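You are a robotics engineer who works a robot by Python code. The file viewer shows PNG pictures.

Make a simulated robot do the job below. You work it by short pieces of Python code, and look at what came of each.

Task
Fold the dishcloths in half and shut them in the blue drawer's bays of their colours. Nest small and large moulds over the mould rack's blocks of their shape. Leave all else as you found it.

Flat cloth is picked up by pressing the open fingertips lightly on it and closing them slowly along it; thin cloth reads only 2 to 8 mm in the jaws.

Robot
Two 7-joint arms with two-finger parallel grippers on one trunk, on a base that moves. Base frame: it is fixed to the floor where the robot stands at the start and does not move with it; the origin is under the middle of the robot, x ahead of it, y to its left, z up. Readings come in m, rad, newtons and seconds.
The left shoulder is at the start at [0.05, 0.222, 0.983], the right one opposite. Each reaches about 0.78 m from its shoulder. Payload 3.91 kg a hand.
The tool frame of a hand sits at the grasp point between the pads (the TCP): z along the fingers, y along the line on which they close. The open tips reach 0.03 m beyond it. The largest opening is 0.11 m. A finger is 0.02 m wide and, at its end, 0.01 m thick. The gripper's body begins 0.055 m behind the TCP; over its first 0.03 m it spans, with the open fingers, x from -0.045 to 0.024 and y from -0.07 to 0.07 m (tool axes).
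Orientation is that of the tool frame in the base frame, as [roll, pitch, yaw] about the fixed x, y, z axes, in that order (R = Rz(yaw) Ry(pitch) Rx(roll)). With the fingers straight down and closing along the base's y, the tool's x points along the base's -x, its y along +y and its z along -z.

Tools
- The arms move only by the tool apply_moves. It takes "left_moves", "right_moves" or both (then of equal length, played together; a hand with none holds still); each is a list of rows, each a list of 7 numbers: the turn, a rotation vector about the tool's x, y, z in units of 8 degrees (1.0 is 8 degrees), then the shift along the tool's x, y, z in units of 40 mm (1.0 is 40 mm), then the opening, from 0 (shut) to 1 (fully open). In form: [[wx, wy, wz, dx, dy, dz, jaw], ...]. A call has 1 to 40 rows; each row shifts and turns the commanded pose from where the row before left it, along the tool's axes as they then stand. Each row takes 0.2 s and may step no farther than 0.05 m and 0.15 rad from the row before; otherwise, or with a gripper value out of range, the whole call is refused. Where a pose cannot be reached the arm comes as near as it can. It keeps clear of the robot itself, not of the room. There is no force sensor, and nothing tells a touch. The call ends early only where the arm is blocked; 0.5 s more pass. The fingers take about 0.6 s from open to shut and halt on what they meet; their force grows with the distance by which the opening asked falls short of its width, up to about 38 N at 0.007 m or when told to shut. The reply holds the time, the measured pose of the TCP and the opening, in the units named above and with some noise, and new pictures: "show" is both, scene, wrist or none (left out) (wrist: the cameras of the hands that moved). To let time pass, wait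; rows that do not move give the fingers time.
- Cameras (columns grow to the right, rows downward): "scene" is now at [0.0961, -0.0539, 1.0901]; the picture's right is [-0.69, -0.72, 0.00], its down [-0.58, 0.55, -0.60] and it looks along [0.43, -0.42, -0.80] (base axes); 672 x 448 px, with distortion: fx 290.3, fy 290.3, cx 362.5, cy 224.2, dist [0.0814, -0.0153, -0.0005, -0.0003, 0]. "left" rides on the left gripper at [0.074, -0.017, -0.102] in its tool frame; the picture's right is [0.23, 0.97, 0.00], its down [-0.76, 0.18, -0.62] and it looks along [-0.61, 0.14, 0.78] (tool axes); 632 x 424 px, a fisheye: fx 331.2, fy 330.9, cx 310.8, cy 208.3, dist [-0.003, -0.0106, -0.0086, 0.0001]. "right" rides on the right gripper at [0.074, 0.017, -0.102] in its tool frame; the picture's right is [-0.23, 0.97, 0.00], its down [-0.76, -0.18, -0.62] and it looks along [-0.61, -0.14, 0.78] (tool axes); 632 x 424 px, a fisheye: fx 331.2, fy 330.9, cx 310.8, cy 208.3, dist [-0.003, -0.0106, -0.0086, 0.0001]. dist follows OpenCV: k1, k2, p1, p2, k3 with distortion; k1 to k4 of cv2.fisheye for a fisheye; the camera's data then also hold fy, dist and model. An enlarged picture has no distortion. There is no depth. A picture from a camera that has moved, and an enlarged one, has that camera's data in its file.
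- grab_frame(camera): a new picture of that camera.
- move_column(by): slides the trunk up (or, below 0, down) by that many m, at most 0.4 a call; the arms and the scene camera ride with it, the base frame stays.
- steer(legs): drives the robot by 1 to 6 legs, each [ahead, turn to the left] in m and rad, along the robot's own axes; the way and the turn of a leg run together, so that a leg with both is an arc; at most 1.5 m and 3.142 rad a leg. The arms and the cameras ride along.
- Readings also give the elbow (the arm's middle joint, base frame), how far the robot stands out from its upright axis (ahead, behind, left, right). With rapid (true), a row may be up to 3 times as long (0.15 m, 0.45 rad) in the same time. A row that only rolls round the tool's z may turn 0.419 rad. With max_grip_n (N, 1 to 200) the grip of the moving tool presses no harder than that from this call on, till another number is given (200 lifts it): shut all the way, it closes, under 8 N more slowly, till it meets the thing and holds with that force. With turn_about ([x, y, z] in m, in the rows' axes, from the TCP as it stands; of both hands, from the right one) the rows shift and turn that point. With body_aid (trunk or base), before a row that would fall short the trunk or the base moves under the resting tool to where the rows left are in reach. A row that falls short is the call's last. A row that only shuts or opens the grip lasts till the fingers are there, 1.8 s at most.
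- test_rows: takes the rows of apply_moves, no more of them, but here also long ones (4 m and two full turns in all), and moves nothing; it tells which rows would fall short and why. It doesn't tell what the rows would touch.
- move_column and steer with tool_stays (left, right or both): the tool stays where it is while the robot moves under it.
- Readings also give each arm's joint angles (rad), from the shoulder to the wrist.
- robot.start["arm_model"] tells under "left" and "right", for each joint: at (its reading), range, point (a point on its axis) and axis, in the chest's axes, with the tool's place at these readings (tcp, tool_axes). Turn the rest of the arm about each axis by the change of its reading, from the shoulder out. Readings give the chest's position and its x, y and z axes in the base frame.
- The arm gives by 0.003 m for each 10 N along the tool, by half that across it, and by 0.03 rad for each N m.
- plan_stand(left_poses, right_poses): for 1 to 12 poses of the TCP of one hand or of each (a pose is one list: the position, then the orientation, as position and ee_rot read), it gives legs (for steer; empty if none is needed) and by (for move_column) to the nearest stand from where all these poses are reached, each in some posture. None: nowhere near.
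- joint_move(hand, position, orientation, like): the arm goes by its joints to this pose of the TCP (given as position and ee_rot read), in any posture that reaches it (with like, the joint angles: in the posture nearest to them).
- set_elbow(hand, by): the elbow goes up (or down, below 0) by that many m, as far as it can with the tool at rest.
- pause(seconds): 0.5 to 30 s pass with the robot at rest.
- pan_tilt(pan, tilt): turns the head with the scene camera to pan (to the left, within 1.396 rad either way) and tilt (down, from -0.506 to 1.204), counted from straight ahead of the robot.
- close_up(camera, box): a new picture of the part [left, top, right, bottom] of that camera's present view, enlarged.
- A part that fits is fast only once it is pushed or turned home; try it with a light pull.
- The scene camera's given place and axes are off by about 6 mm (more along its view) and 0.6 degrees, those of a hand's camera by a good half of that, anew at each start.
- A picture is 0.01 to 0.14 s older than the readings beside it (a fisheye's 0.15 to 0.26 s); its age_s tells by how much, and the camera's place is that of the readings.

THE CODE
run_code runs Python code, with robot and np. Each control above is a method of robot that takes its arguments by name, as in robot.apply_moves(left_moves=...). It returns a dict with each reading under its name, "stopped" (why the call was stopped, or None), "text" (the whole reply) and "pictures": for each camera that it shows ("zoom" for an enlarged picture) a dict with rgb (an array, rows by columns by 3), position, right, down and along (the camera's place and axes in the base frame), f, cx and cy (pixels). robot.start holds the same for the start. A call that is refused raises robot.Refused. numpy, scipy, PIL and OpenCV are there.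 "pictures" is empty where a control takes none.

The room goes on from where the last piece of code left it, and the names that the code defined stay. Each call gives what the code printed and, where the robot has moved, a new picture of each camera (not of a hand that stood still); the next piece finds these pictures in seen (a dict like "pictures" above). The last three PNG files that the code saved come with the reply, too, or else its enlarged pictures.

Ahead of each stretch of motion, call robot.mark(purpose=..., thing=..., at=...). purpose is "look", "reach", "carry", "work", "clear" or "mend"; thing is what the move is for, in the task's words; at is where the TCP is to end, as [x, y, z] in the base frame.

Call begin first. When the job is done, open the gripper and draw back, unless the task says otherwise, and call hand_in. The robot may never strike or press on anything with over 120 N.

Request:
begin()

```text
The code runs in /workdir/runs/start0.
time: 0.0
left_position: [0.4896, -0.0262, 0.9051]
left_ee_rot: [-3.141, -0.001, -3.139]
left_opening: 0.1099
left_joint angles: [1.518, -0.033, -1.049, 1.117, 1.272, -2.011, 1.07]
left_elbow: [0.346, 0.1951, 0.9797]
right_position: [0.2551, -0.3127, 0.8042]
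right_ee_rot: [-3.139, 0.0, -3.141]
right_opening: 0.1098
right_joint angles: [0.398, 1.702, -0.389, 2.492, 1.655, -1.484, 0.867]
right_elbow: [0.0538, -0.5159, 1.0188]
trunk travel left (down, up): [-0.225, 0.257]
robot x, y, heading: [0.0016, 0.0002, 0.001]
stands out: [0.537, 0.293, 0.293, 0.585]
chest position: [-0.0011, -0.0007, 0.9823]
chest axes: [[1.0, 0.0, 0.0], [0.0, 1.0, 0.0], [0.0, 0.0, 1.0]]
head pan, tilt: [-0.764, 0.923]
at 0 s; pictures: scene, right, left
```

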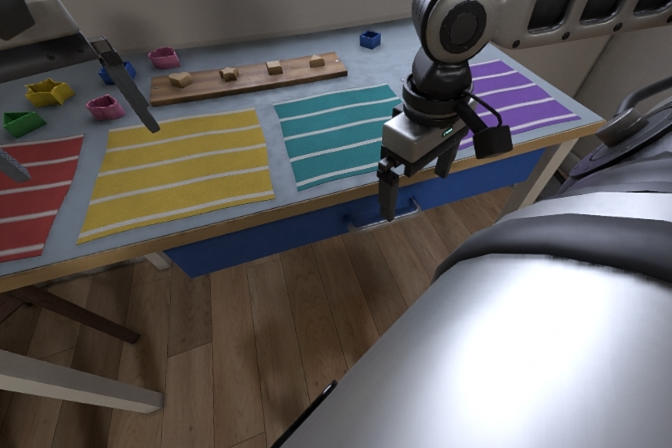

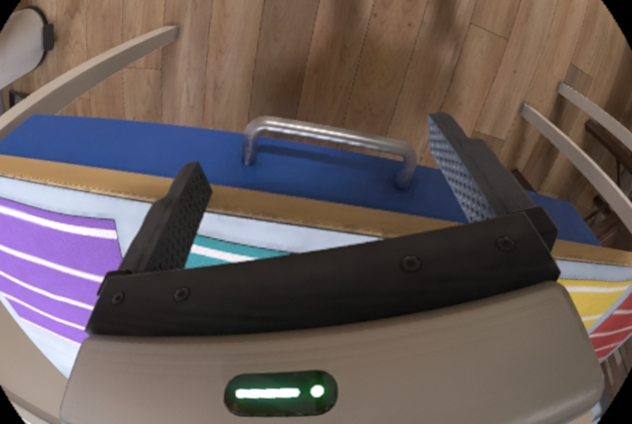

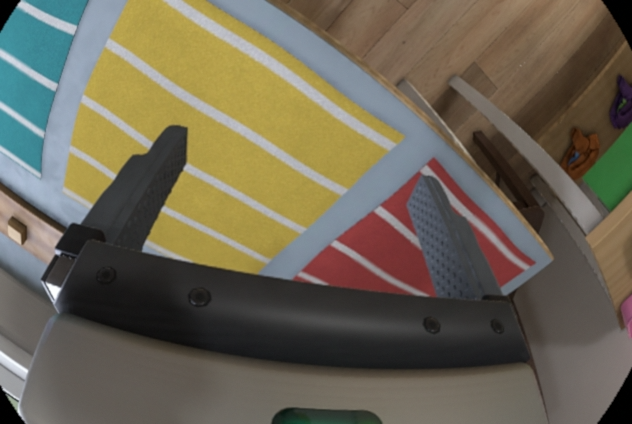

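```python
import pprint
s=robot.start
for k,v in s.items():
    if k=='pictures':
        for c,p in v.items():
            print(c,{a:(b if a!='rgb' else b.shape) for a,b in p.items()})
    else: pprint.pprint((k,v))
print([x for x in dir(robot) if not x.startswith('_')])
import os; print(os.listdir('.'))
```

```text
('stopped', None)
('text',
 'time: 0.0\n'
 'left_position: [0.4896, -0.0262, 0.9051]\n'
 'left_ee_rot: [-3.141, -0.001, -3.139]\n'
 'left_opening: 0.1099\n'
 'left_joint angles: [1.518, -0.033, -1.049, 1.117, 1.272, -2.011, 1.07]\n'
 'left_elbow: [0.346, 0.1951, 0.9797]\n'
 'right_position: [0.2551, -0.3127, 0.8042]\n'
 'right_ee_rot: [-3.139, 0.0, -3.141]\n'
 'right_opening: 0.1098\n'
 'right_joint angles: [0.398, 1.702, -0.389, 2.492, 1.655, -1.484, 0.867]\n'
 'right_elbow: [0.0538, -0.5159, 1.0188]\n'
 'trunk travel left (down, up): [-0.225, 0.257]\n'
 'robot x, y, heading: [0.0016, 0.0002, 0.001]\n'
 'stands out: [0.537, 0.293, 0.293, 0.585]\n'
 'chest position: [-0.0011, -0.0007, 0.9823]\n'
 'chest axes: [[1.0, 0.0, 0.0], [0.0, 1.0, 0.0], [0.0, 0.0, 1.0]]\n'
 'head pan, tilt: [-0.764, 0.923]')
('time', 0.0)
('left_position', [0.4896, -0.0262, 0.9051])
('left_ee_rot', [-3.141, -0.001, -3.139])
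('left_opening', 0.1099)
('left_joint angles', [1.518, -0.033, -1.049, 1.117, 1.272, -2.011, 1.07])
('left_elbow', [0.346, 0.1951, 0.9797])
('right_position', [0.2551, -0.3127, 0.8042])
('right_ee_rot', [-3.139, 0.0, -3.141])
('right_opening', 0.1098)
('right_joint angles', [0.398, 1.702, -0.389, 2.492, 1.655, -1.484, 0.867])
('right_elbow', [0.0538, -0.5159, 1.0188])
('trunk travel left (down, up)', [-0.225, 0.257])
('robot x, y, heading', [0.0016, 0.0002, 0.001])
('stands out', [0.537, 0.293, 0.293, 0.585])
('chest position', [-0.0011, -0.0007, 0.9823])
('chest axes', [[1.0, 0.0, 0.0], [0.0, 1.0, 0.0], [0.0, 0.0, 1.0]])
('head pan, tilt', [-0.764, 0.923])
scene {'position': array([ 0.0961, -0.0539,  1.0901]), 'right': array([-0.6927, -0.7212,  0.    ]), 'down': array([-0.5756,  0.5528, -0.6026]), 'along': array([ 0.4346, -0.4174, -0.798 ]), 'f': 290.3, 'cx': 362.5, 'cy': 224.2, 'fy': 290.3, 'dist': array([ 0.0814, -0.0153, -0.0005, -0.0003,  0.    ]), 'model': 'radial', 'age_s': 0.052, 'rgb': (448, 672, 3)}
right {'position': array([ 0.1799, -0.2966,  0.9069]), 'right': array([ 2.269e-01,  9.740e-01, -7.000e-04]), 'down': array([ 0.7624, -0.1772,  0.6223]), 'along': array([ 0.606 , -0.1417, -0.7827]), 'f': 331.2, 'cx': 310.8, 'cy': 208.3, 'fy': 330.9, 'dist': array([-0.003 , -0.0106, -0.0086,  0.0001]), 'model': 'fisheye', 'age_s': 0.241, 'rgb': (424, 632, 3)}
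left {'position': array([ 0.4175, -0.0435,  1.0056]), 'right': array([-2.274e-01,  9.738e-01,  4.000e-04]), 'down': array([0.7628, 0.1778, 0.6217]), 'along': array([ 0.6054,  0.1418, -0.7832]), 'f': 331.2, 'cx': 310.8, 'cy': 208.3, 'fy': 330.9, 'dist': array([-0.003 , -0.0106, -0.0086,  0.0001]), 'model': 'fisheye', 'age_s': 0.166, 'rgb': (424, 632, 3)}
('arm_model',
 {'left': {'at': [1.51791,
                  -0.03229,
                  -1.04982,
                  1.11701,
                  1.27287,
                  -2.0101,
                  1.06954],
           'axis': [[0.0, -1.0, 0.0],
                    [0.0529, 0.0, 0.9986],
                    [-0.9981, 0.0324, 0.0528],
                    [-0.0619, -0.4975, -0.8653],
                    [-0.436, 0.7933, -0.4249],
                    [-0.8764, -0.4815, 0.0002],
                    [0.0004, -0.0002, 1.0]],
           'point': [[0.05, 0.1578, 0.0],
                     [0.05, 0.2222, 0.0],
                     [0.1391, 0.2194, -0.0047],
                     [0.347, 0.1953, -0.0058],
                     [0.4051, 0.1292, 0.0281],
                     [0.4905, -0.0262, 0.1113],
                     [0.4905, -0.0262, 0.0563]],
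           'range': [[-1.15192, 2.96706],
                     [-0.40143, 2.56563],
                     [-2.56563, 2.56563],
                     [0.03491, 2.51327],
                     [-2.86234, 2.86234],
                     [-2.00713, 2.00713],
                     [-3.00197, 3.00197]],
           'slides': [False, False, False, False, False, False, False],
           'tcp': [0.4904, -0.0261, -0.0787],
           'tool_axes': [[-1.0, -0.001, 0.0004],
                         [-0.001, 1.0, 0.0002],
                         [-0.0004, 0.0002, -1.0]]},
  'right': {'at': [0.39811,
                   1.70152,
                   -0.38868,
                   2.49268,
                   1.65387,
                   -1.48266,
                   0.86795],
            'axis': [[0.0, -1.0, 0.0],
                     [-0.9218, 0.0, -0.3877],
                     [-0.0505, -0.9915, 0.1202],
                     [-0.0063, 0.1206, 0.9927],
                     [0.6438, 0.7601, -0.0883],
                     [0.7631, -0.6463, -0.0001],
                     [-0.0003, -0.0001, -1.0]],
            'point': [[0.05, -0.1578, 0.0],
                      [0.05, -0.2222, 0.0],
                      [0.0455, -0.3108, 0.0107],
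                      [0.0549, -0.5183, 0.036],
                      [0.1296, -0.461, 0.0295],
                      [0.2556, -0.3122, 0.0122],
                      [0.2556, -0.3122, -0.0428]],
            'range': [[-1.15192, 2.96706],
                      [-0.40143, 2.56563],
                      [-2.56563, 2.56563],
                      [0.03491, 2.51327],
                      [-2.86234, 2.86234],
                      [-2.00713, 2.00713],
                      [-3.00197, 3.00197]],
            'slides': [False, False, False, False, False, False, False],
            'tcp': [0.2556, -0.3122, -0.1778],
            'tool_axes': [[-1.0, 0.0, 0.0003],
                          [0.0, 1.0, -0.0001],
                          [-0.0003, -0.0001, -1.0]]}})
['Refused', 'start']
['now.json', '.link', '.new', '.mark', '.shown', 'printed.txt', 'pics']
at 0 s; pictures: none, as the robot has not moved
```

```python
import cv2
from PIL import Image, ImageDraw
from scipy.spatial.transform import Rotation as Rot
np.set_printoptions(precision=4,suppress=True,linewidth=160)
def ray(p,u,v):
    K=np.array([[p['f'],0,p['cx']],[0,p.get('fy',p['f']),p['cy']],[0,0,1.]])
    pt=np.array([[[u,v]]],float)
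    m=p.get('model')
    if m=='fisheye': xy=cv2.fisheye.undistortPoints(pt,K,np.array(p['dist'],float))[0,0]
    elif m=='radial': xy=cv2.undistortPointsIter(pt,K,np.array(p['dist'],float),None,None,(3,100,1e-9))[0,0]
    else: xy=np.array([(u-p['cx'])/p['f'],(v-p['cy'])/p.get('fy',p['f'])])
    d=xy[0]*np.array(p['right'])+xy[1]*np.array(p['down'])+np.array(p['along'])
    return np.array(p['position'],float),d/np.linalg.norm(d)
def onz(p,u,v,z):
    o,d=ray(p,u,v); return o+d*(z-o[2])/d[2]
def proj(p,P):
    P=np.atleast_2d(np.array(P,float))-np.array(p['position'])
    c=np.stack([P@np.array(p['right']),P@np.array(p['down']),P@np.array(p['along'])],-1)
    m=p.get('model'); fy=p.get('fy',p['f'])
    if m=='fisheye':
        r=np.hypot(c[:,0],c[:,1])+1e-12; th=np.arctan2(r,c[:,2]); k=p['dist']
        td=th*(1+k[0]*th**2+k[1]*th**4+k[2]*th**6+k[3]*th**8)
        x=c[:,0]/r*td; y=c[:,1]/r*td
    else:
        zz=np.where(c[:,2]>1e-3,c[:,2],np.nan)
        x=c[:,0]/zz; y=c[:,1]/zz
        if m=='radial':
            k=p['dist']; r2=x*x+y*y; g=1+k[0]*r2+k[1]*r2**2+k[4]*r2**3
            g=np.where(r2<3.0,g,np.nan)
            x,y=x*g+2*k[2]*x*y+k[3]*(r2+2*x*x), y*g+k[2]*(r2+2*y*y)+2*k[3]*x*y
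    return np.stack([p['f']*x+p['cx'],fy*y+p['cy']],-1)
def tri(obs):
    A=np.zeros((3,3));b=np.zeros(3);rs=[]
    for p,u,v in obs:
        o,d=ray(p,u,v); M=np.eye(3)-np.outer(d,d); A+=M; b+=M@o; rs.append((o,M))
    X=np.linalg.solve(A,b)
    return X,[round(float(np.linalg.norm(M@(X-o))),4) for o,M in rs]
def save(img,name,scale=1):
    if isinstance(img,dict): img=img['rgb']
    im=Image.fromarray(np.asarray(img).astype(np.uint8))
    if scale!=1: im=im.resize((int(im.width*scale),int(im.height*scale)),Image.BICUBIC)
    im.save(name)
S0=robot.start['pictures']
z1=robot.close_up(camera='scene',box=[0,20,220,170])['pictures']['zoom']
z2=robot.close_up(camera='scene',box=[140,10,400,180])['pictures']['zoom']
print({a:(b if a!='rgb' else b.shape) for a,b in z1.items()})
```

```text
{'position': array([ 0.0961, -0.0539,  1.0901]), 'right': array([-0.6927, -0.7212,  0.    ]), 'down': array([-0.5756,  0.5528, -0.6026]), 'along': array([ 0.4346, -0.4174, -0.798 ]), 'f': 898.3, 'cx': 1041.2, 'cy': 602.1, 'age_s': 0.052, 'rgb': (448, 672, 3)}
at 0 s; pictures: 002_zoom.png, 003_zoom.png
```

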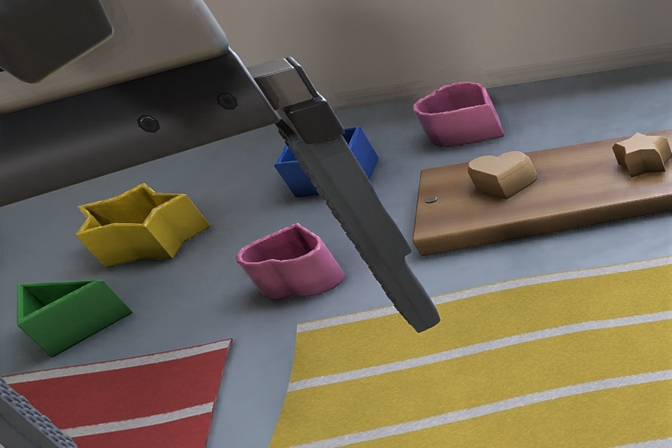

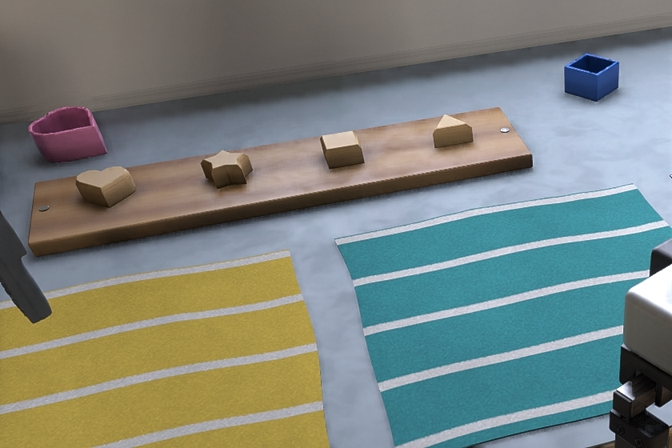

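```python
robot.mark(purpose='look',thing='table with dishcloths and moulds',at=[0.4896,-0.0262,0.9051])
r=robot.pan_tilt(pan=0.15,tilt=0.7); S1=r['pictures']['scene']; save(S1,'a.png',1.5)
print(r['text'])
```

```text
time: 1.6
left_position: [0.4896, -0.0262, 0.9051]
left_ee_rot: [-3.141, -0.001, -3.139]
left_opening: 0.1099
left_joint angles: [1.518, -0.033, -1.049, 1.117, 1.272, -2.011, 1.07]
left_elbow: [0.346, 0.1951, 0.9797]
right_position: [0.2551, -0.3127, 0.8042]
right_ee_rot: [-3.139, 0.0, -3.141]
right_opening: 0.1098
right_joint angles: [0.398, 1.702, -0.389, 2.492, 1.655, -1.484, 0.867]
right_elbow: [0.0538, -0.5159, 1.0188]
trunk travel left (down, up): [-0.225, 0.257]
robot x, y, heading: [0.0016, 0.0002, 0.001]
stands out: [0.537, 0.293, 0.293, 0.585]
chest position: [-0.0011, -0.0007, 0.9823]
chest axes: [[1.0, 0.0, 0.0], [0.0, 1.0, 0.0], [0.0, 0.0, 1.0]]
head pan, tilt: [0.148, 0.7]
at 2 s; pictures: scene, a.png
```

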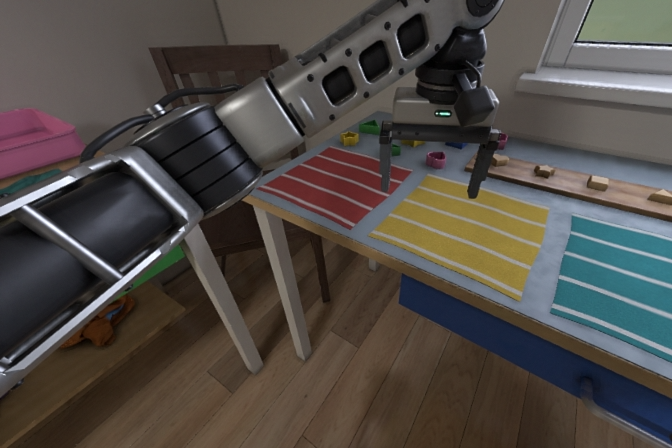

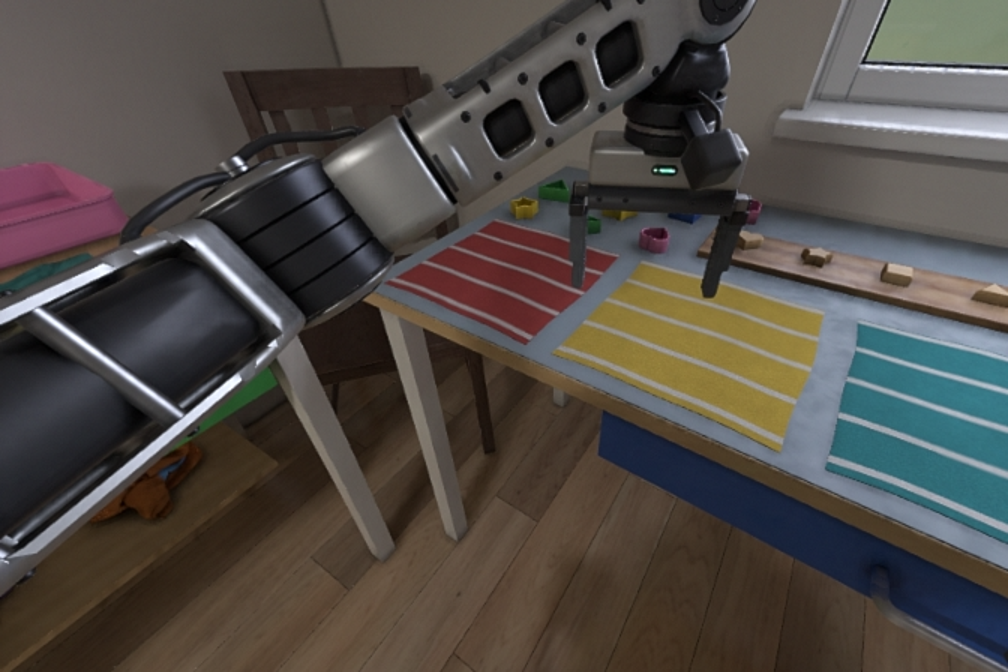

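```python
sc=S0['scene'];L=S0['left'];R=S0['right']
print(tri([(sc,78,243),(L,404,137),(S1,369,235)]))
print(tri([(sc,254,108),(L,64,190),(S1,549,208)]))
print(tri([(sc,41,256),(L,433,157),(S1,351,229)]))
print(tri([(sc,272,104),(L,42,177),(S1,572,215)]))
print('handle',tri([(sc,349,229),(R,411,150)]),tri([(sc,420,209),(R,254,124)]))
print('drawer', tri([(sc,190,277),(S1,400,304)]), tri([(sc,528,180),(R,33,115)]))
save(R,'b.png',2);save(L,'c.png',2);save(sc,'a.png',2)
```

```text
(array([0.5169, 0.0608, 0.7536]), [0.0011, 0.0016, 0.0014])
(array([ 0.6503, -0.2805,  0.7517]), [0.0034, 0.0019, 0.0016])
(array([0.5293, 0.0971, 0.7515]), [0.0025, 0.0009, 0.0024])
(array([ 0.6393, -0.3169,  0.7494]), [0.003, 0.0021, 0.0025])
handle (array([ 0.325, -0.245,  0.675]), [0.0053, 0.0053]) (array([ 0.263 , -0.3563,  0.6959]), [0.0016, 0.0016])
drawer (array([ 0.4454, -0.0076,  0.6593]), [0.0002, 0.0002]) (array([ 0.1878, -0.6552,  0.6115]), [0.0045, 0.0045])
at 2 s; pictures: b.png, c.png, a.png
```

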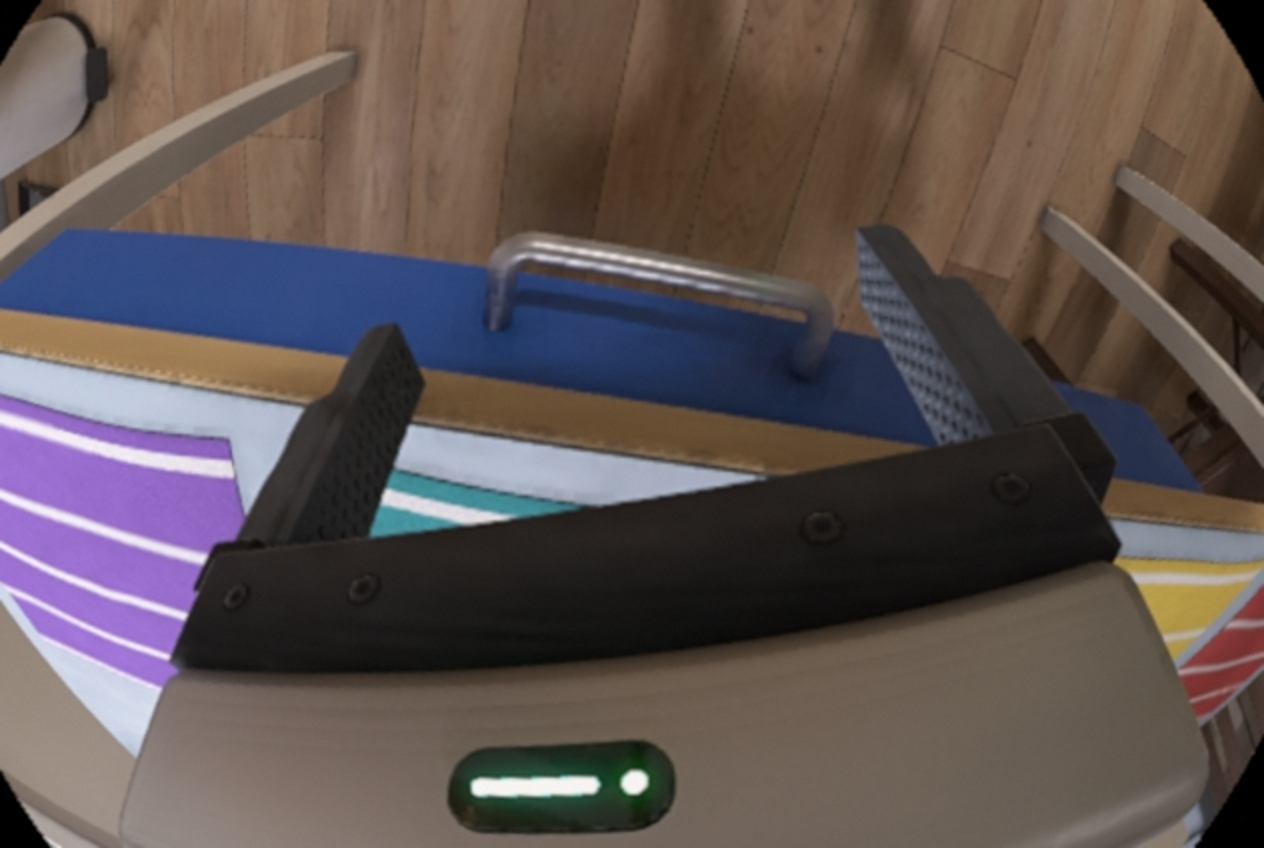

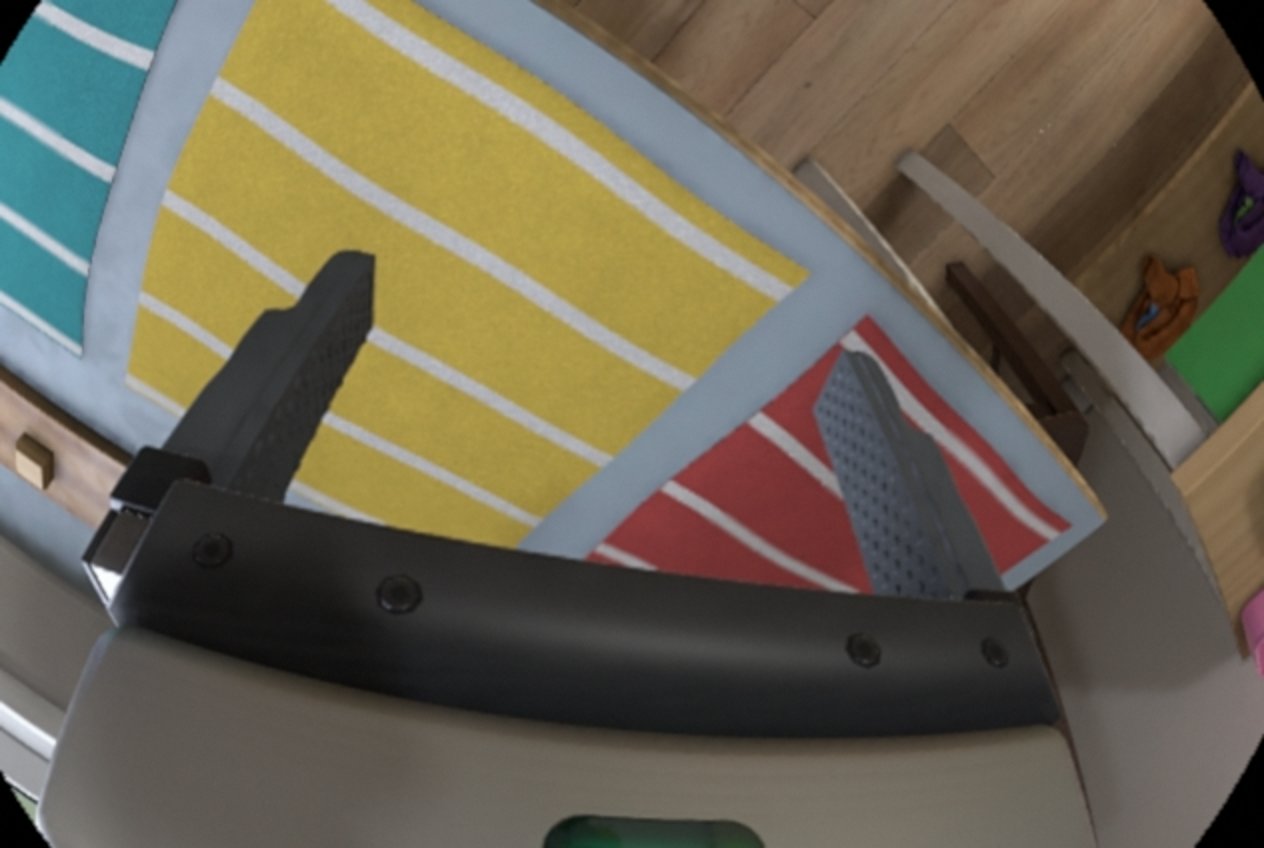

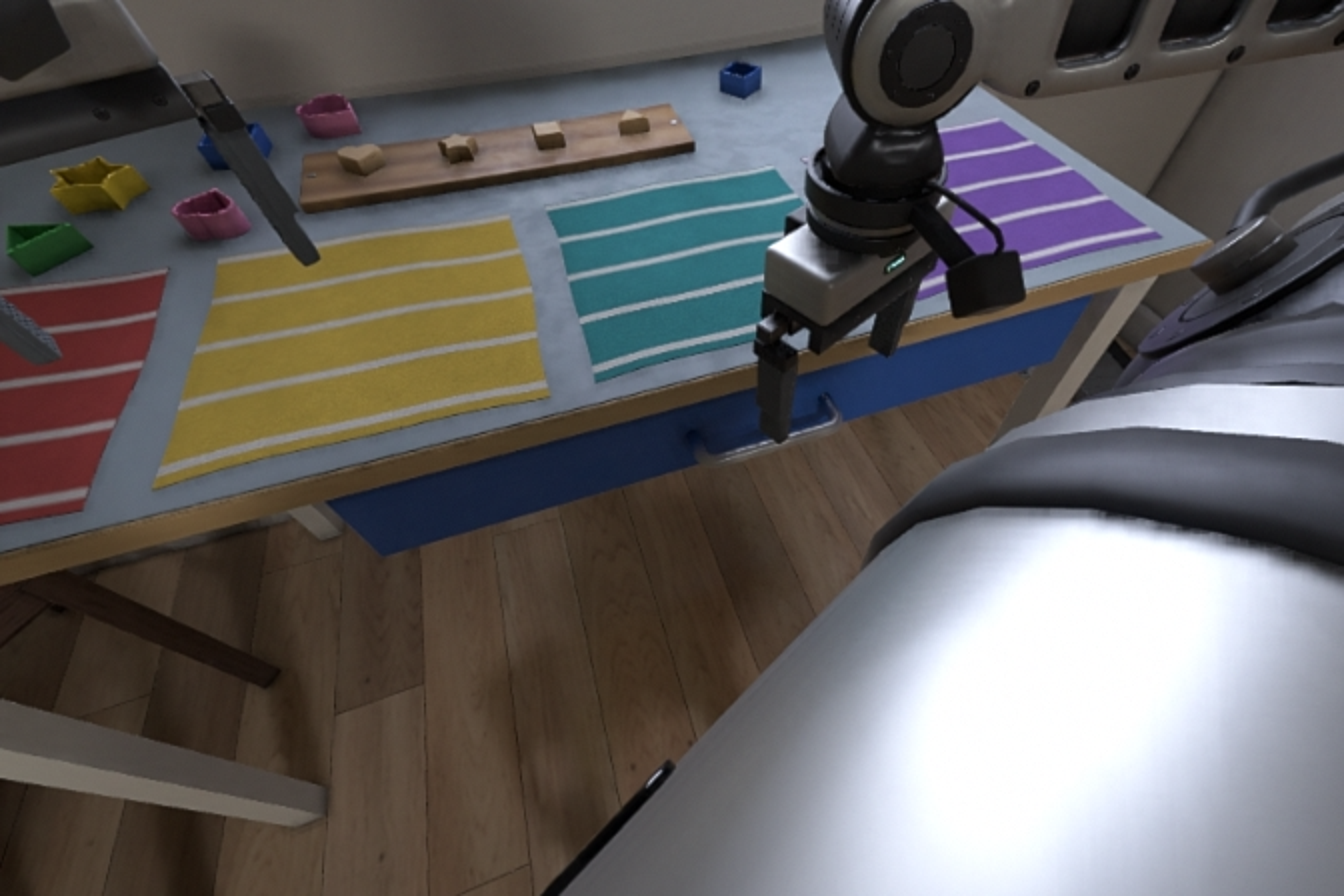

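```python
ZT=0.75
for nm,pp,pts in [('front edge',sc,[(0,276),(150,239),(300,205),(520,143),(606,121)]),('front edge S1',S1,[(243,196),(400,266),(672,383)]),('edge L',L,[(270,0),(400,94),(553,259)]),('edgeR',R,[(0,176),(380,238),(200,207)]),('back',sc,[(0,83),(200,44),(410,19)])]:
    P=np.array([onz(pp,u,v,ZT) for u,v in pts]); print(nm,P[:,:2].round(3).tolist(), np.degrees(np.arctan2(*(P[-1]-P[0])[[1,0]])))
```

```text
front edge [[0.527, 0.138], [0.464, -0.005], [0.375, -0.188], [0.217, -0.563], [0.14, -0.728]] -114.10300827433532
front edge S1 [[0.605, 0.342], [0.454, -0.0], [0.33, -0.305]] -113.03199706309906
edge L [[0.433, -0.07], [0.483, 0.047], [0.627, 0.368]] 66.1470842202349
edgeR [[0.21, -0.566], [0.336, -0.286], [0.285, -0.392]] 66.88709199048684
back [[1.05, 0.051], [0.98, -0.331], [0.726, -0.851]] -109.76678378681434
at 2 s; pictures: none, as the robot has not moved
```

```python
PSI=np.radians(-23.7)
def Rz(a): return Rot.from_euler('z',a).as_matrix()
RT=Rz(PSI)
def T2B(P): return np.array(P,float)@RT.T
def B2T(P): return np.array(P,float)@RT
def top(p,z,X0,X1,Y0,Y1,res=0.001,grid=0.05,name=None):
    # picture: up=+X(table depth), left=+Y
    xs=np.arange(X1,X0,-res); ys=np.arange(Y1,Y0,-res)
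    XX,YY=np.meshgrid(xs,ys,indexing='ij')
    P=T2B(np.stack([XX.ravel(),YY.ravel(),np.full(XX.size,z)],-1))
    uv=np.nan_to_num(proj(p,P),nan=-10).reshape(len(xs),len(ys),2).astype(np.float32)
    img=cv2.remap(np.ascontiguousarray(p['rgb']).astype(np.uint8),uv[...,0],uv[...,1],cv2.INTER_CUBIC)
    im=Image.fromarray(img)
    if grid:
        d=ImageDraw.Draw(im,'RGBA')
        for x in np.arange(np.ceil(X0/grid)*grid,X1,grid):
            r_=(X1-x)/res; d.line([(0,r_),(im.width,r_)],fill=(255,255,255,70)); d.text((2,r_),f'{x:.2f}',fill=(255,255,0,255))
        for y in np.arange(np.ceil(Y0/grid)*grid,Y1,grid):
            c=(Y1-y)/res; d.line([(c,0),(c,im.height)],fill=(255,255,255,70)); d.text((c+1,2),f'{y:.2f}',fill=(255,255,0,255))
    if name: im.save(name)
    return im
top(sc,ZT,0.3,1.1,-0.7,0.7,0.001,0.1,'a.png');top(S1,ZT,0.3,1.1,-0.7,0.7,0.001,0.1,'b.png')
z3=robot.close_up(camera='scene',box=[320,90,470,190])['pictures']['zoom']; save(z3,'c.png',1.5)
```

```text
at 2 s; pictures: a.png, b.png, c.png
```

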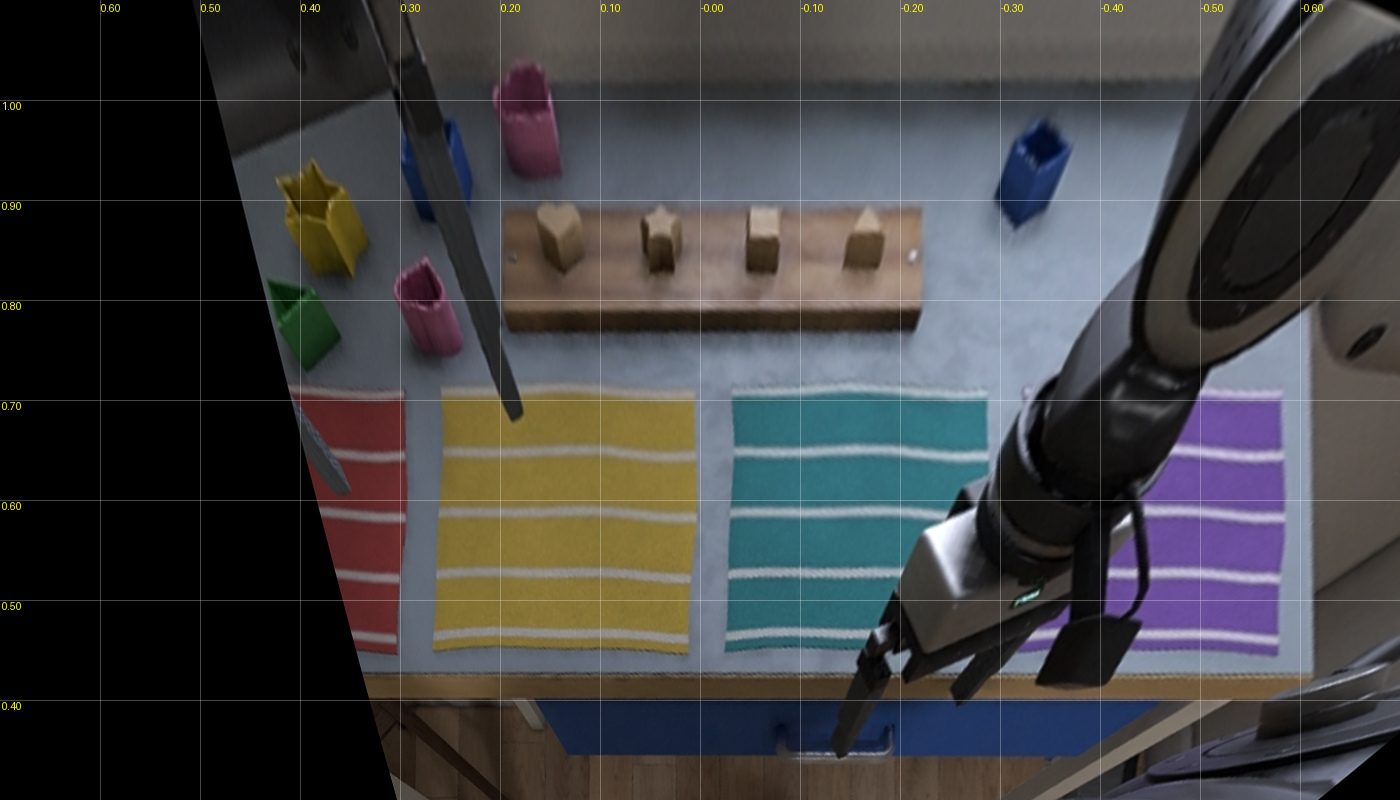

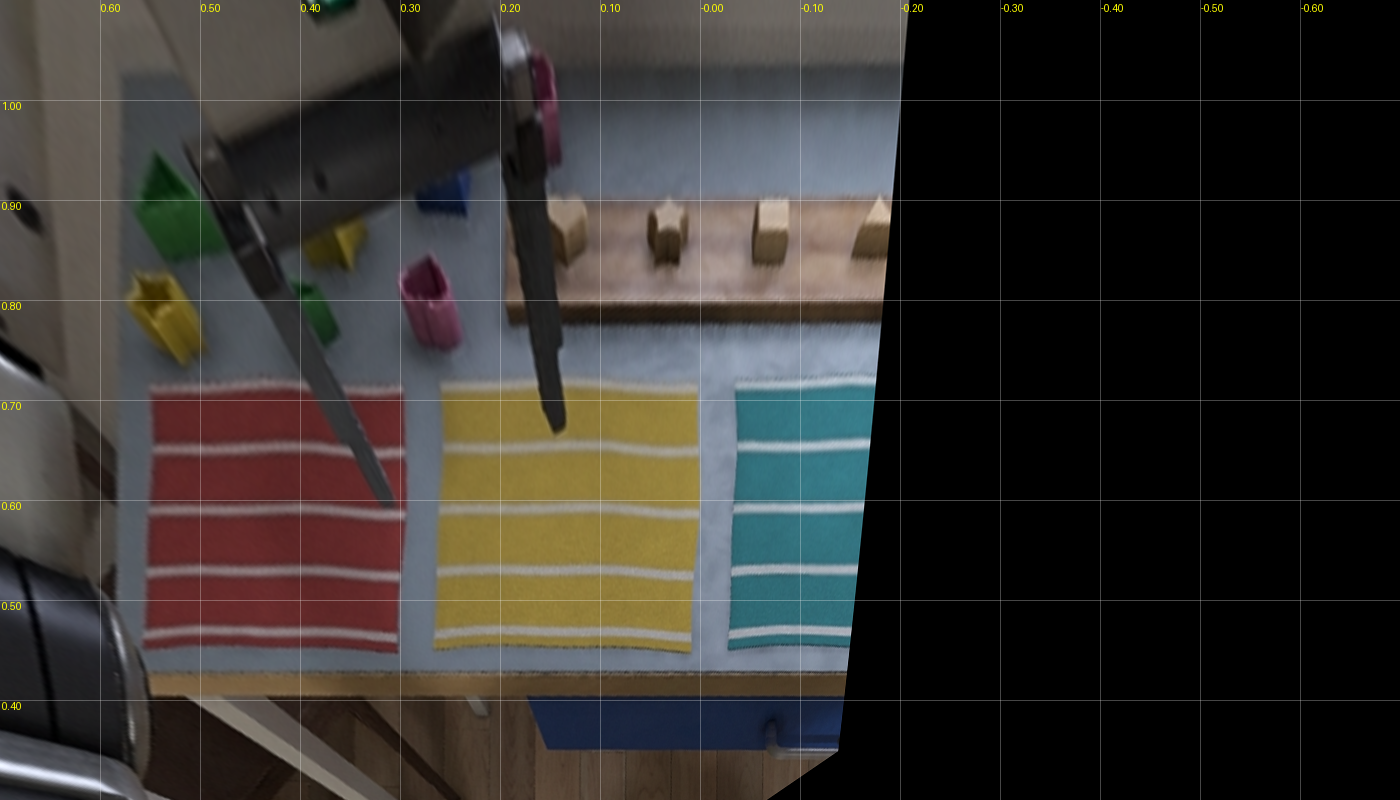

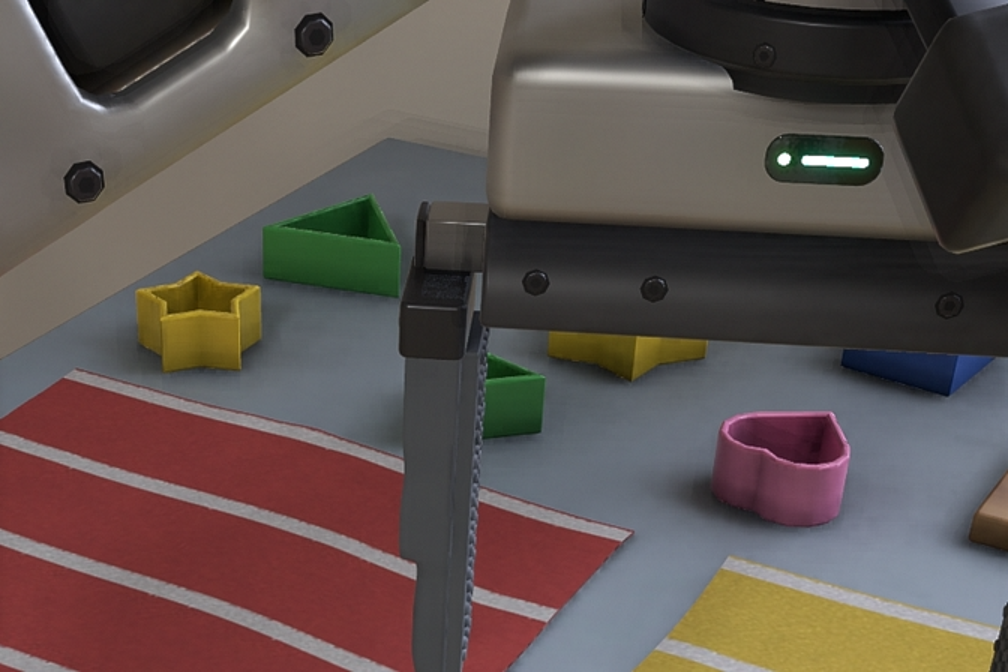

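```python
robot.mark(purpose='look',thing='floor and room before the blue drawer',at=[0.4896,-0.0262,0.9051])
r=robot.pan_tilt(pan=-0.2,tilt=1.2); S2=r['pictures']['scene']; save(S2,'a.png',1.5)
print({a:(b if a!='rgb' else b.shape) for a,b in S2.items()})
```

```text
{'position': array([ 0.097 , -0.0116,  1.0713]), 'right': array([-0.1996, -0.9799,  0.    ]), 'down': array([-0.9129,  0.1859, -0.3634]), 'along': array([ 0.3561, -0.0725, -0.9316]), 'f': 290.3, 'cx': 362.5, 'cy': 224.2, 'fy': 290.3, 'dist': array([ 0.0814, -0.0153, -0.0005, -0.0003,  0.    ]), 'model': 'radial', 'age_s': 0.036, 'rgb': (448, 672, 3)}
at 3 s; pictures: scene, a.png
```

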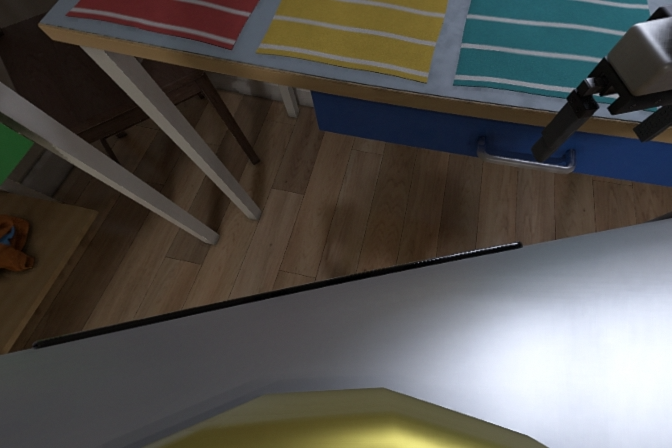

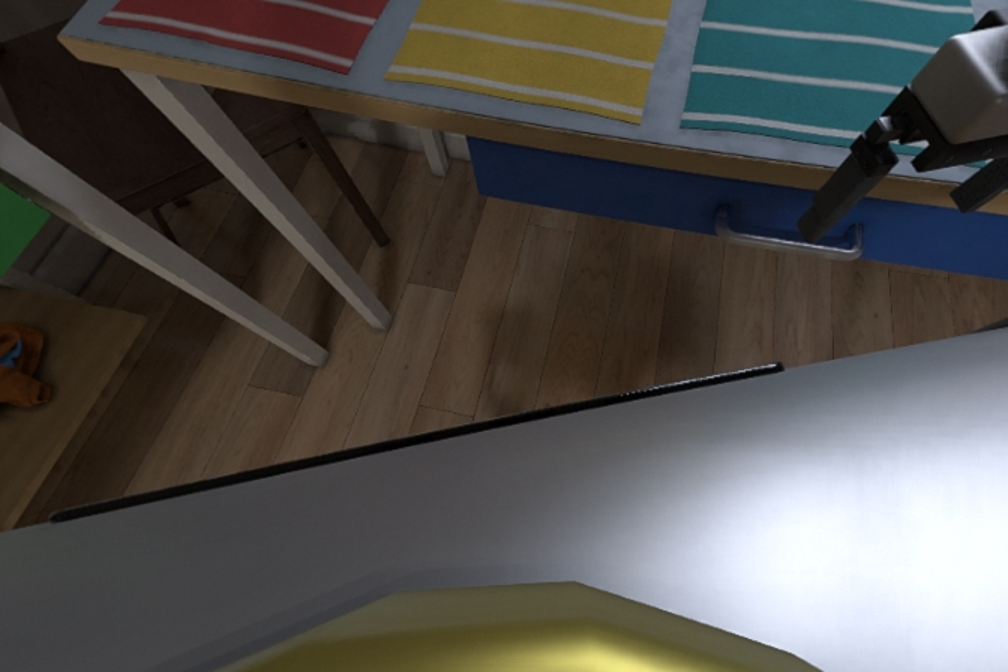

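```python
zs=robot.close_up(camera='scene',box=[450,100,600,200])['pictures']['zoom']; save(zs,'a.png',1.5)
zr=robot.close_up(camera='right',box=[220,80,440,228])['pictures']['zoom']; save(zr,'b.png',1.5)
print('legs',B2T(onz(S2,257,219,0)),B2T(onz(S2,213,242,0)),B2T(onz(S2,97,211,0.15)),B2T(onz(R,177,33,0)),B2T(onz(R,40,35,0)))
def Rof(rpy): return Rot.from_euler('xyz',rpy).as_matrix()
def row_between(p0,R0,p1,R1,jaw):
    w=Rot.from_matrix(R0.T@R1).as_rotvec()/np.radians(8); d=R0.T@(np.array(p1)-np.array(p0))/0.04
    return [float(x) for x in (*w,*d,jaw)]
p0=np.array(r['right_position']);R0=Rof(r['right_ee_rot'])
pts=[p0,[0.3,-0.1,0.8],[0.3,0,0.55]]+[[x,0,0.55] for x in (0.26,0.22,0.18,0.14,0.1,0.06,0.02)]
rows=[row_between(pts[i],R0,pts[i+1],R0,0.0) for i in range(len(pts)-1)]
t=robot.test_rows(right_moves=rows); print(t['text']); print(t.keys())
```

```text
legs [0.4355 0.5283 0.    ] [0.3113 0.6556 0.    ] [0.3056 0.9674 0.15  ] [ 0.451  -0.5456  0.    ] [ 0.4334 -1.09    0.    ]
right hand would fall short: row 5, 6, 7, 8, 9 (row 5: the arm would meet the robot's body; short by 0.042 m and 0.0 rad; no clear posture reaches the last pose from here; it does with the base 0.2 m ahead and 0.0 to the left; with body_aid the robot looks for a place from which the rows are in reach)
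dict_keys(['stopped', 'text', 'right hand would fall short', 'pictures'])
at 3 s; pictures: scene, a.png, b.png
```

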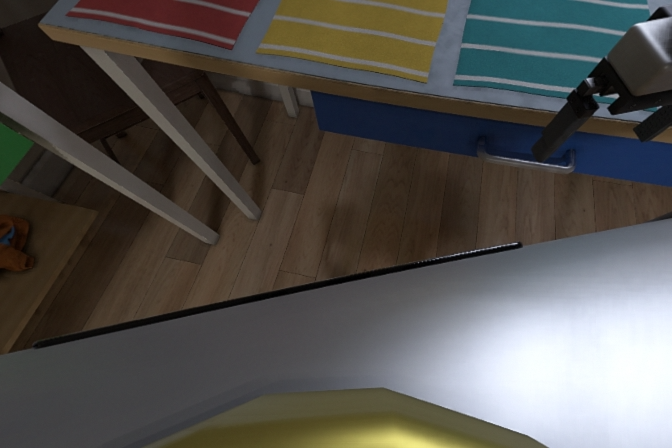

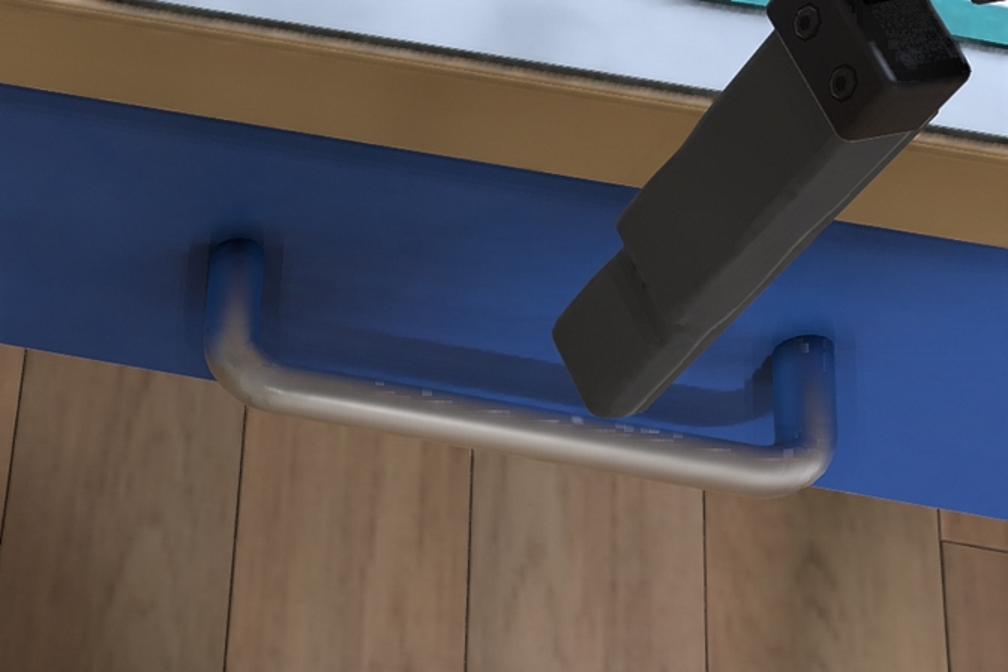

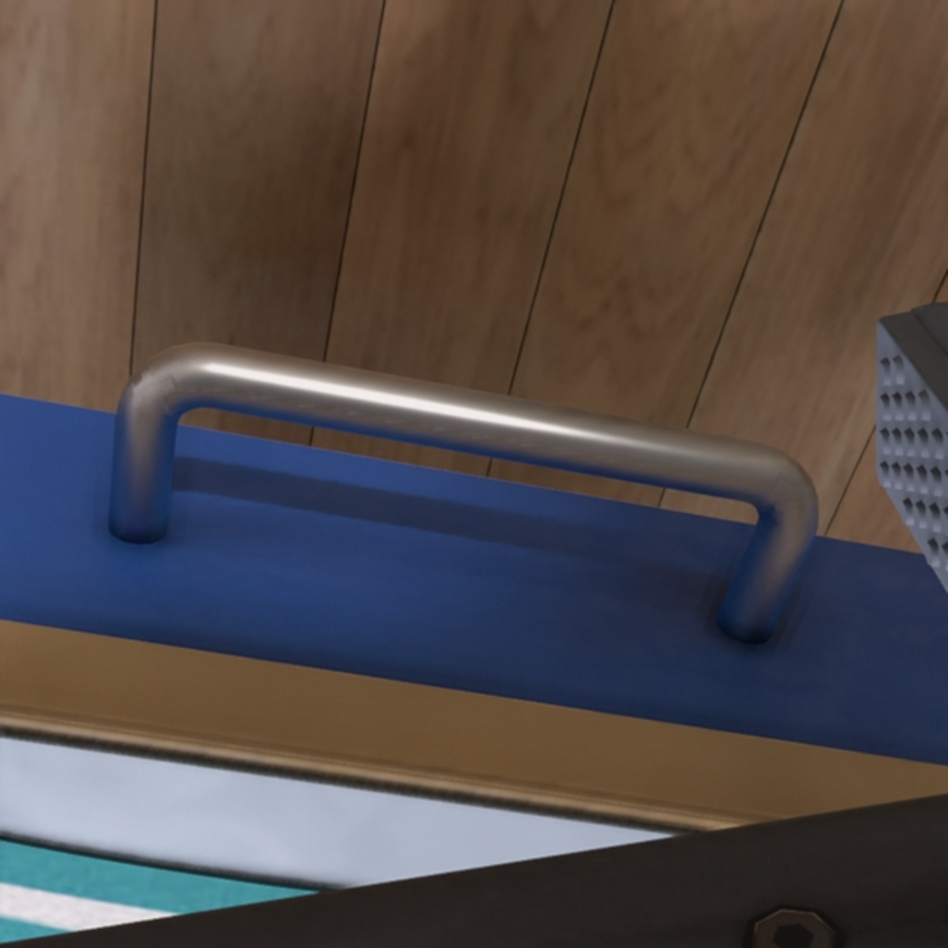

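```python
for a,b in [((236,254),(746,626)),((804,352),(138,526)),((240,378),(790,480)),((805,468),(160,380))]:
    X,e=tri([(zs,a[0]/1.5,a[1]/1.5),(zr,b[0]/1.5,b[1]/1.5)]); print(B2T(X),e)
def onX(p,u,v,X):
    o,d=ray(p,u,v); o=B2T(o); d=B2T(d); return o+d*(X-o[0])/d[0]
print('table underside edge',onX(zs,400/1.5,148/1.5,0.425),onX(zr,400/1.5,670/1.5,0.425))
for X in (0.425,0.435,0.445):
    print(X,onX(sc,190,277,X),onX(sc,528,180,X),onX(S2,320,130,X),onX(R,33,115,X),onX(R,575,202,X))
# body probe, camera turned to the side
Rd=Rof([np.pi,0,np.pi])
for z in (0.45,0.55,0.65,0.75):
    Ry=Rz(np.radians(90))@Rd
    pts=[(p0,R0),([0.33,-0.1,0.8],Ry),([0.3,-0.02,z],Ry)]+[([x,-0.02,z],Ry) for x in (0.26,0.22,0.2,0.18,0.16,0.14,0.12,0.1,0.06)]
    rows=[row_between(*pts[i],*pts[i+1],0.0) for i in range(len(pts)-1)]
    print(z,robot.test_rows(right_moves=rows)['text'][:160])
```

```text
[ 0.4244 -0.0949  0.6816] [0.0014, 0.0014]
[ 0.4199 -0.2225  0.6873] [0.0012, 0.0012]
[ 0.3901 -0.0985  0.681 ] [0.0013, 0.0013]
[ 0.3874 -0.2206  0.6892] [0.0007, 0.0007]
table underside edge [ 0.425  -0.1141  0.7247] [ 0.425  -0.1699  0.7127]
0.425 [0.425  0.1807 0.6387] [ 0.425  -0.5114  0.6297] [0.425  0.1796 0.6335] [ 0.425 -0.499  0.629] [0.425  0.1982 0.6264]
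0.435 [0.435  0.1868 0.6244] [ 0.435  -0.5272  0.6151] [0.435  0.1842 0.6203] [ 0.435  -0.5203  0.6093] [0.435  0.2264 0.6065]
0.445 [0.445  0.1929 0.6101] [ 0.445  -0.5431  0.6005] [0.445  0.1887 0.6071] [ 0.445  -0.5415  0.5896] [0.445  0.2546 0.5866]
0.45 right hand would fall short: row 2, 3, 4, 5, 6, 7, 8, 9, 10, 11 (row 2: the arm would meet the robot's body; short by 0.01 m and 0.0 rad; no clear posture reach
0.55 right hand would fall short: row 3, 4, 5, 6, 7, 8, 9, 10, 11 (row 3: the arm would meet the robot's body; short by 0.022 m and 0.0 rad; no clear posture reaches
0.65 right hand would fall short: row 4, 5, 6, 7, 8, 9, 10, 11 (row 4: the arm would meet the robot's body; short by 0.004 m and 0.0 rad; no clear posture reaches th
0.75 right hand would fall short: row 7, 8, 9, 10, 11 (row 7: the arm would meet the robot's body; short by 0.012 m and 0.0 rad; no clear posture reaches the last po
at 3 s; pictures: scene
```

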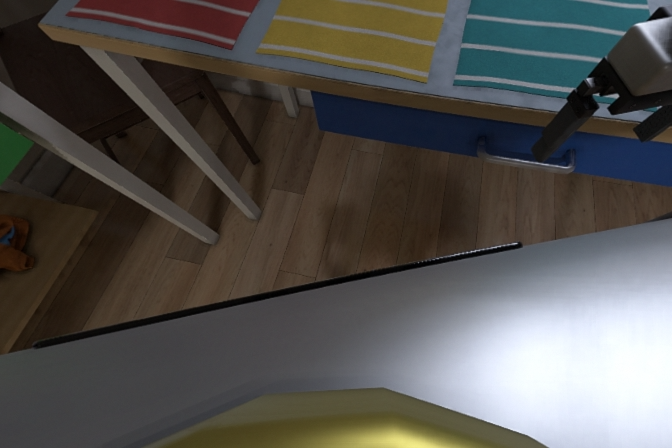

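```python
za=robot.close_up(camera='scene',box=[240,0,460,110])['pictures']['zoom']; save(za,'a.png',1.5)
zb=robot.close_up(camera='left',box=[240,20,460,168])['pictures']['zoom']; save(zb,'b.png',1.5)
top(L,ZT,0.40,0.76,-0.1,0.4,0.0005,0.05,'c.png')
```

```text
at 3 s; pictures: a.png, b.png, c.png
```

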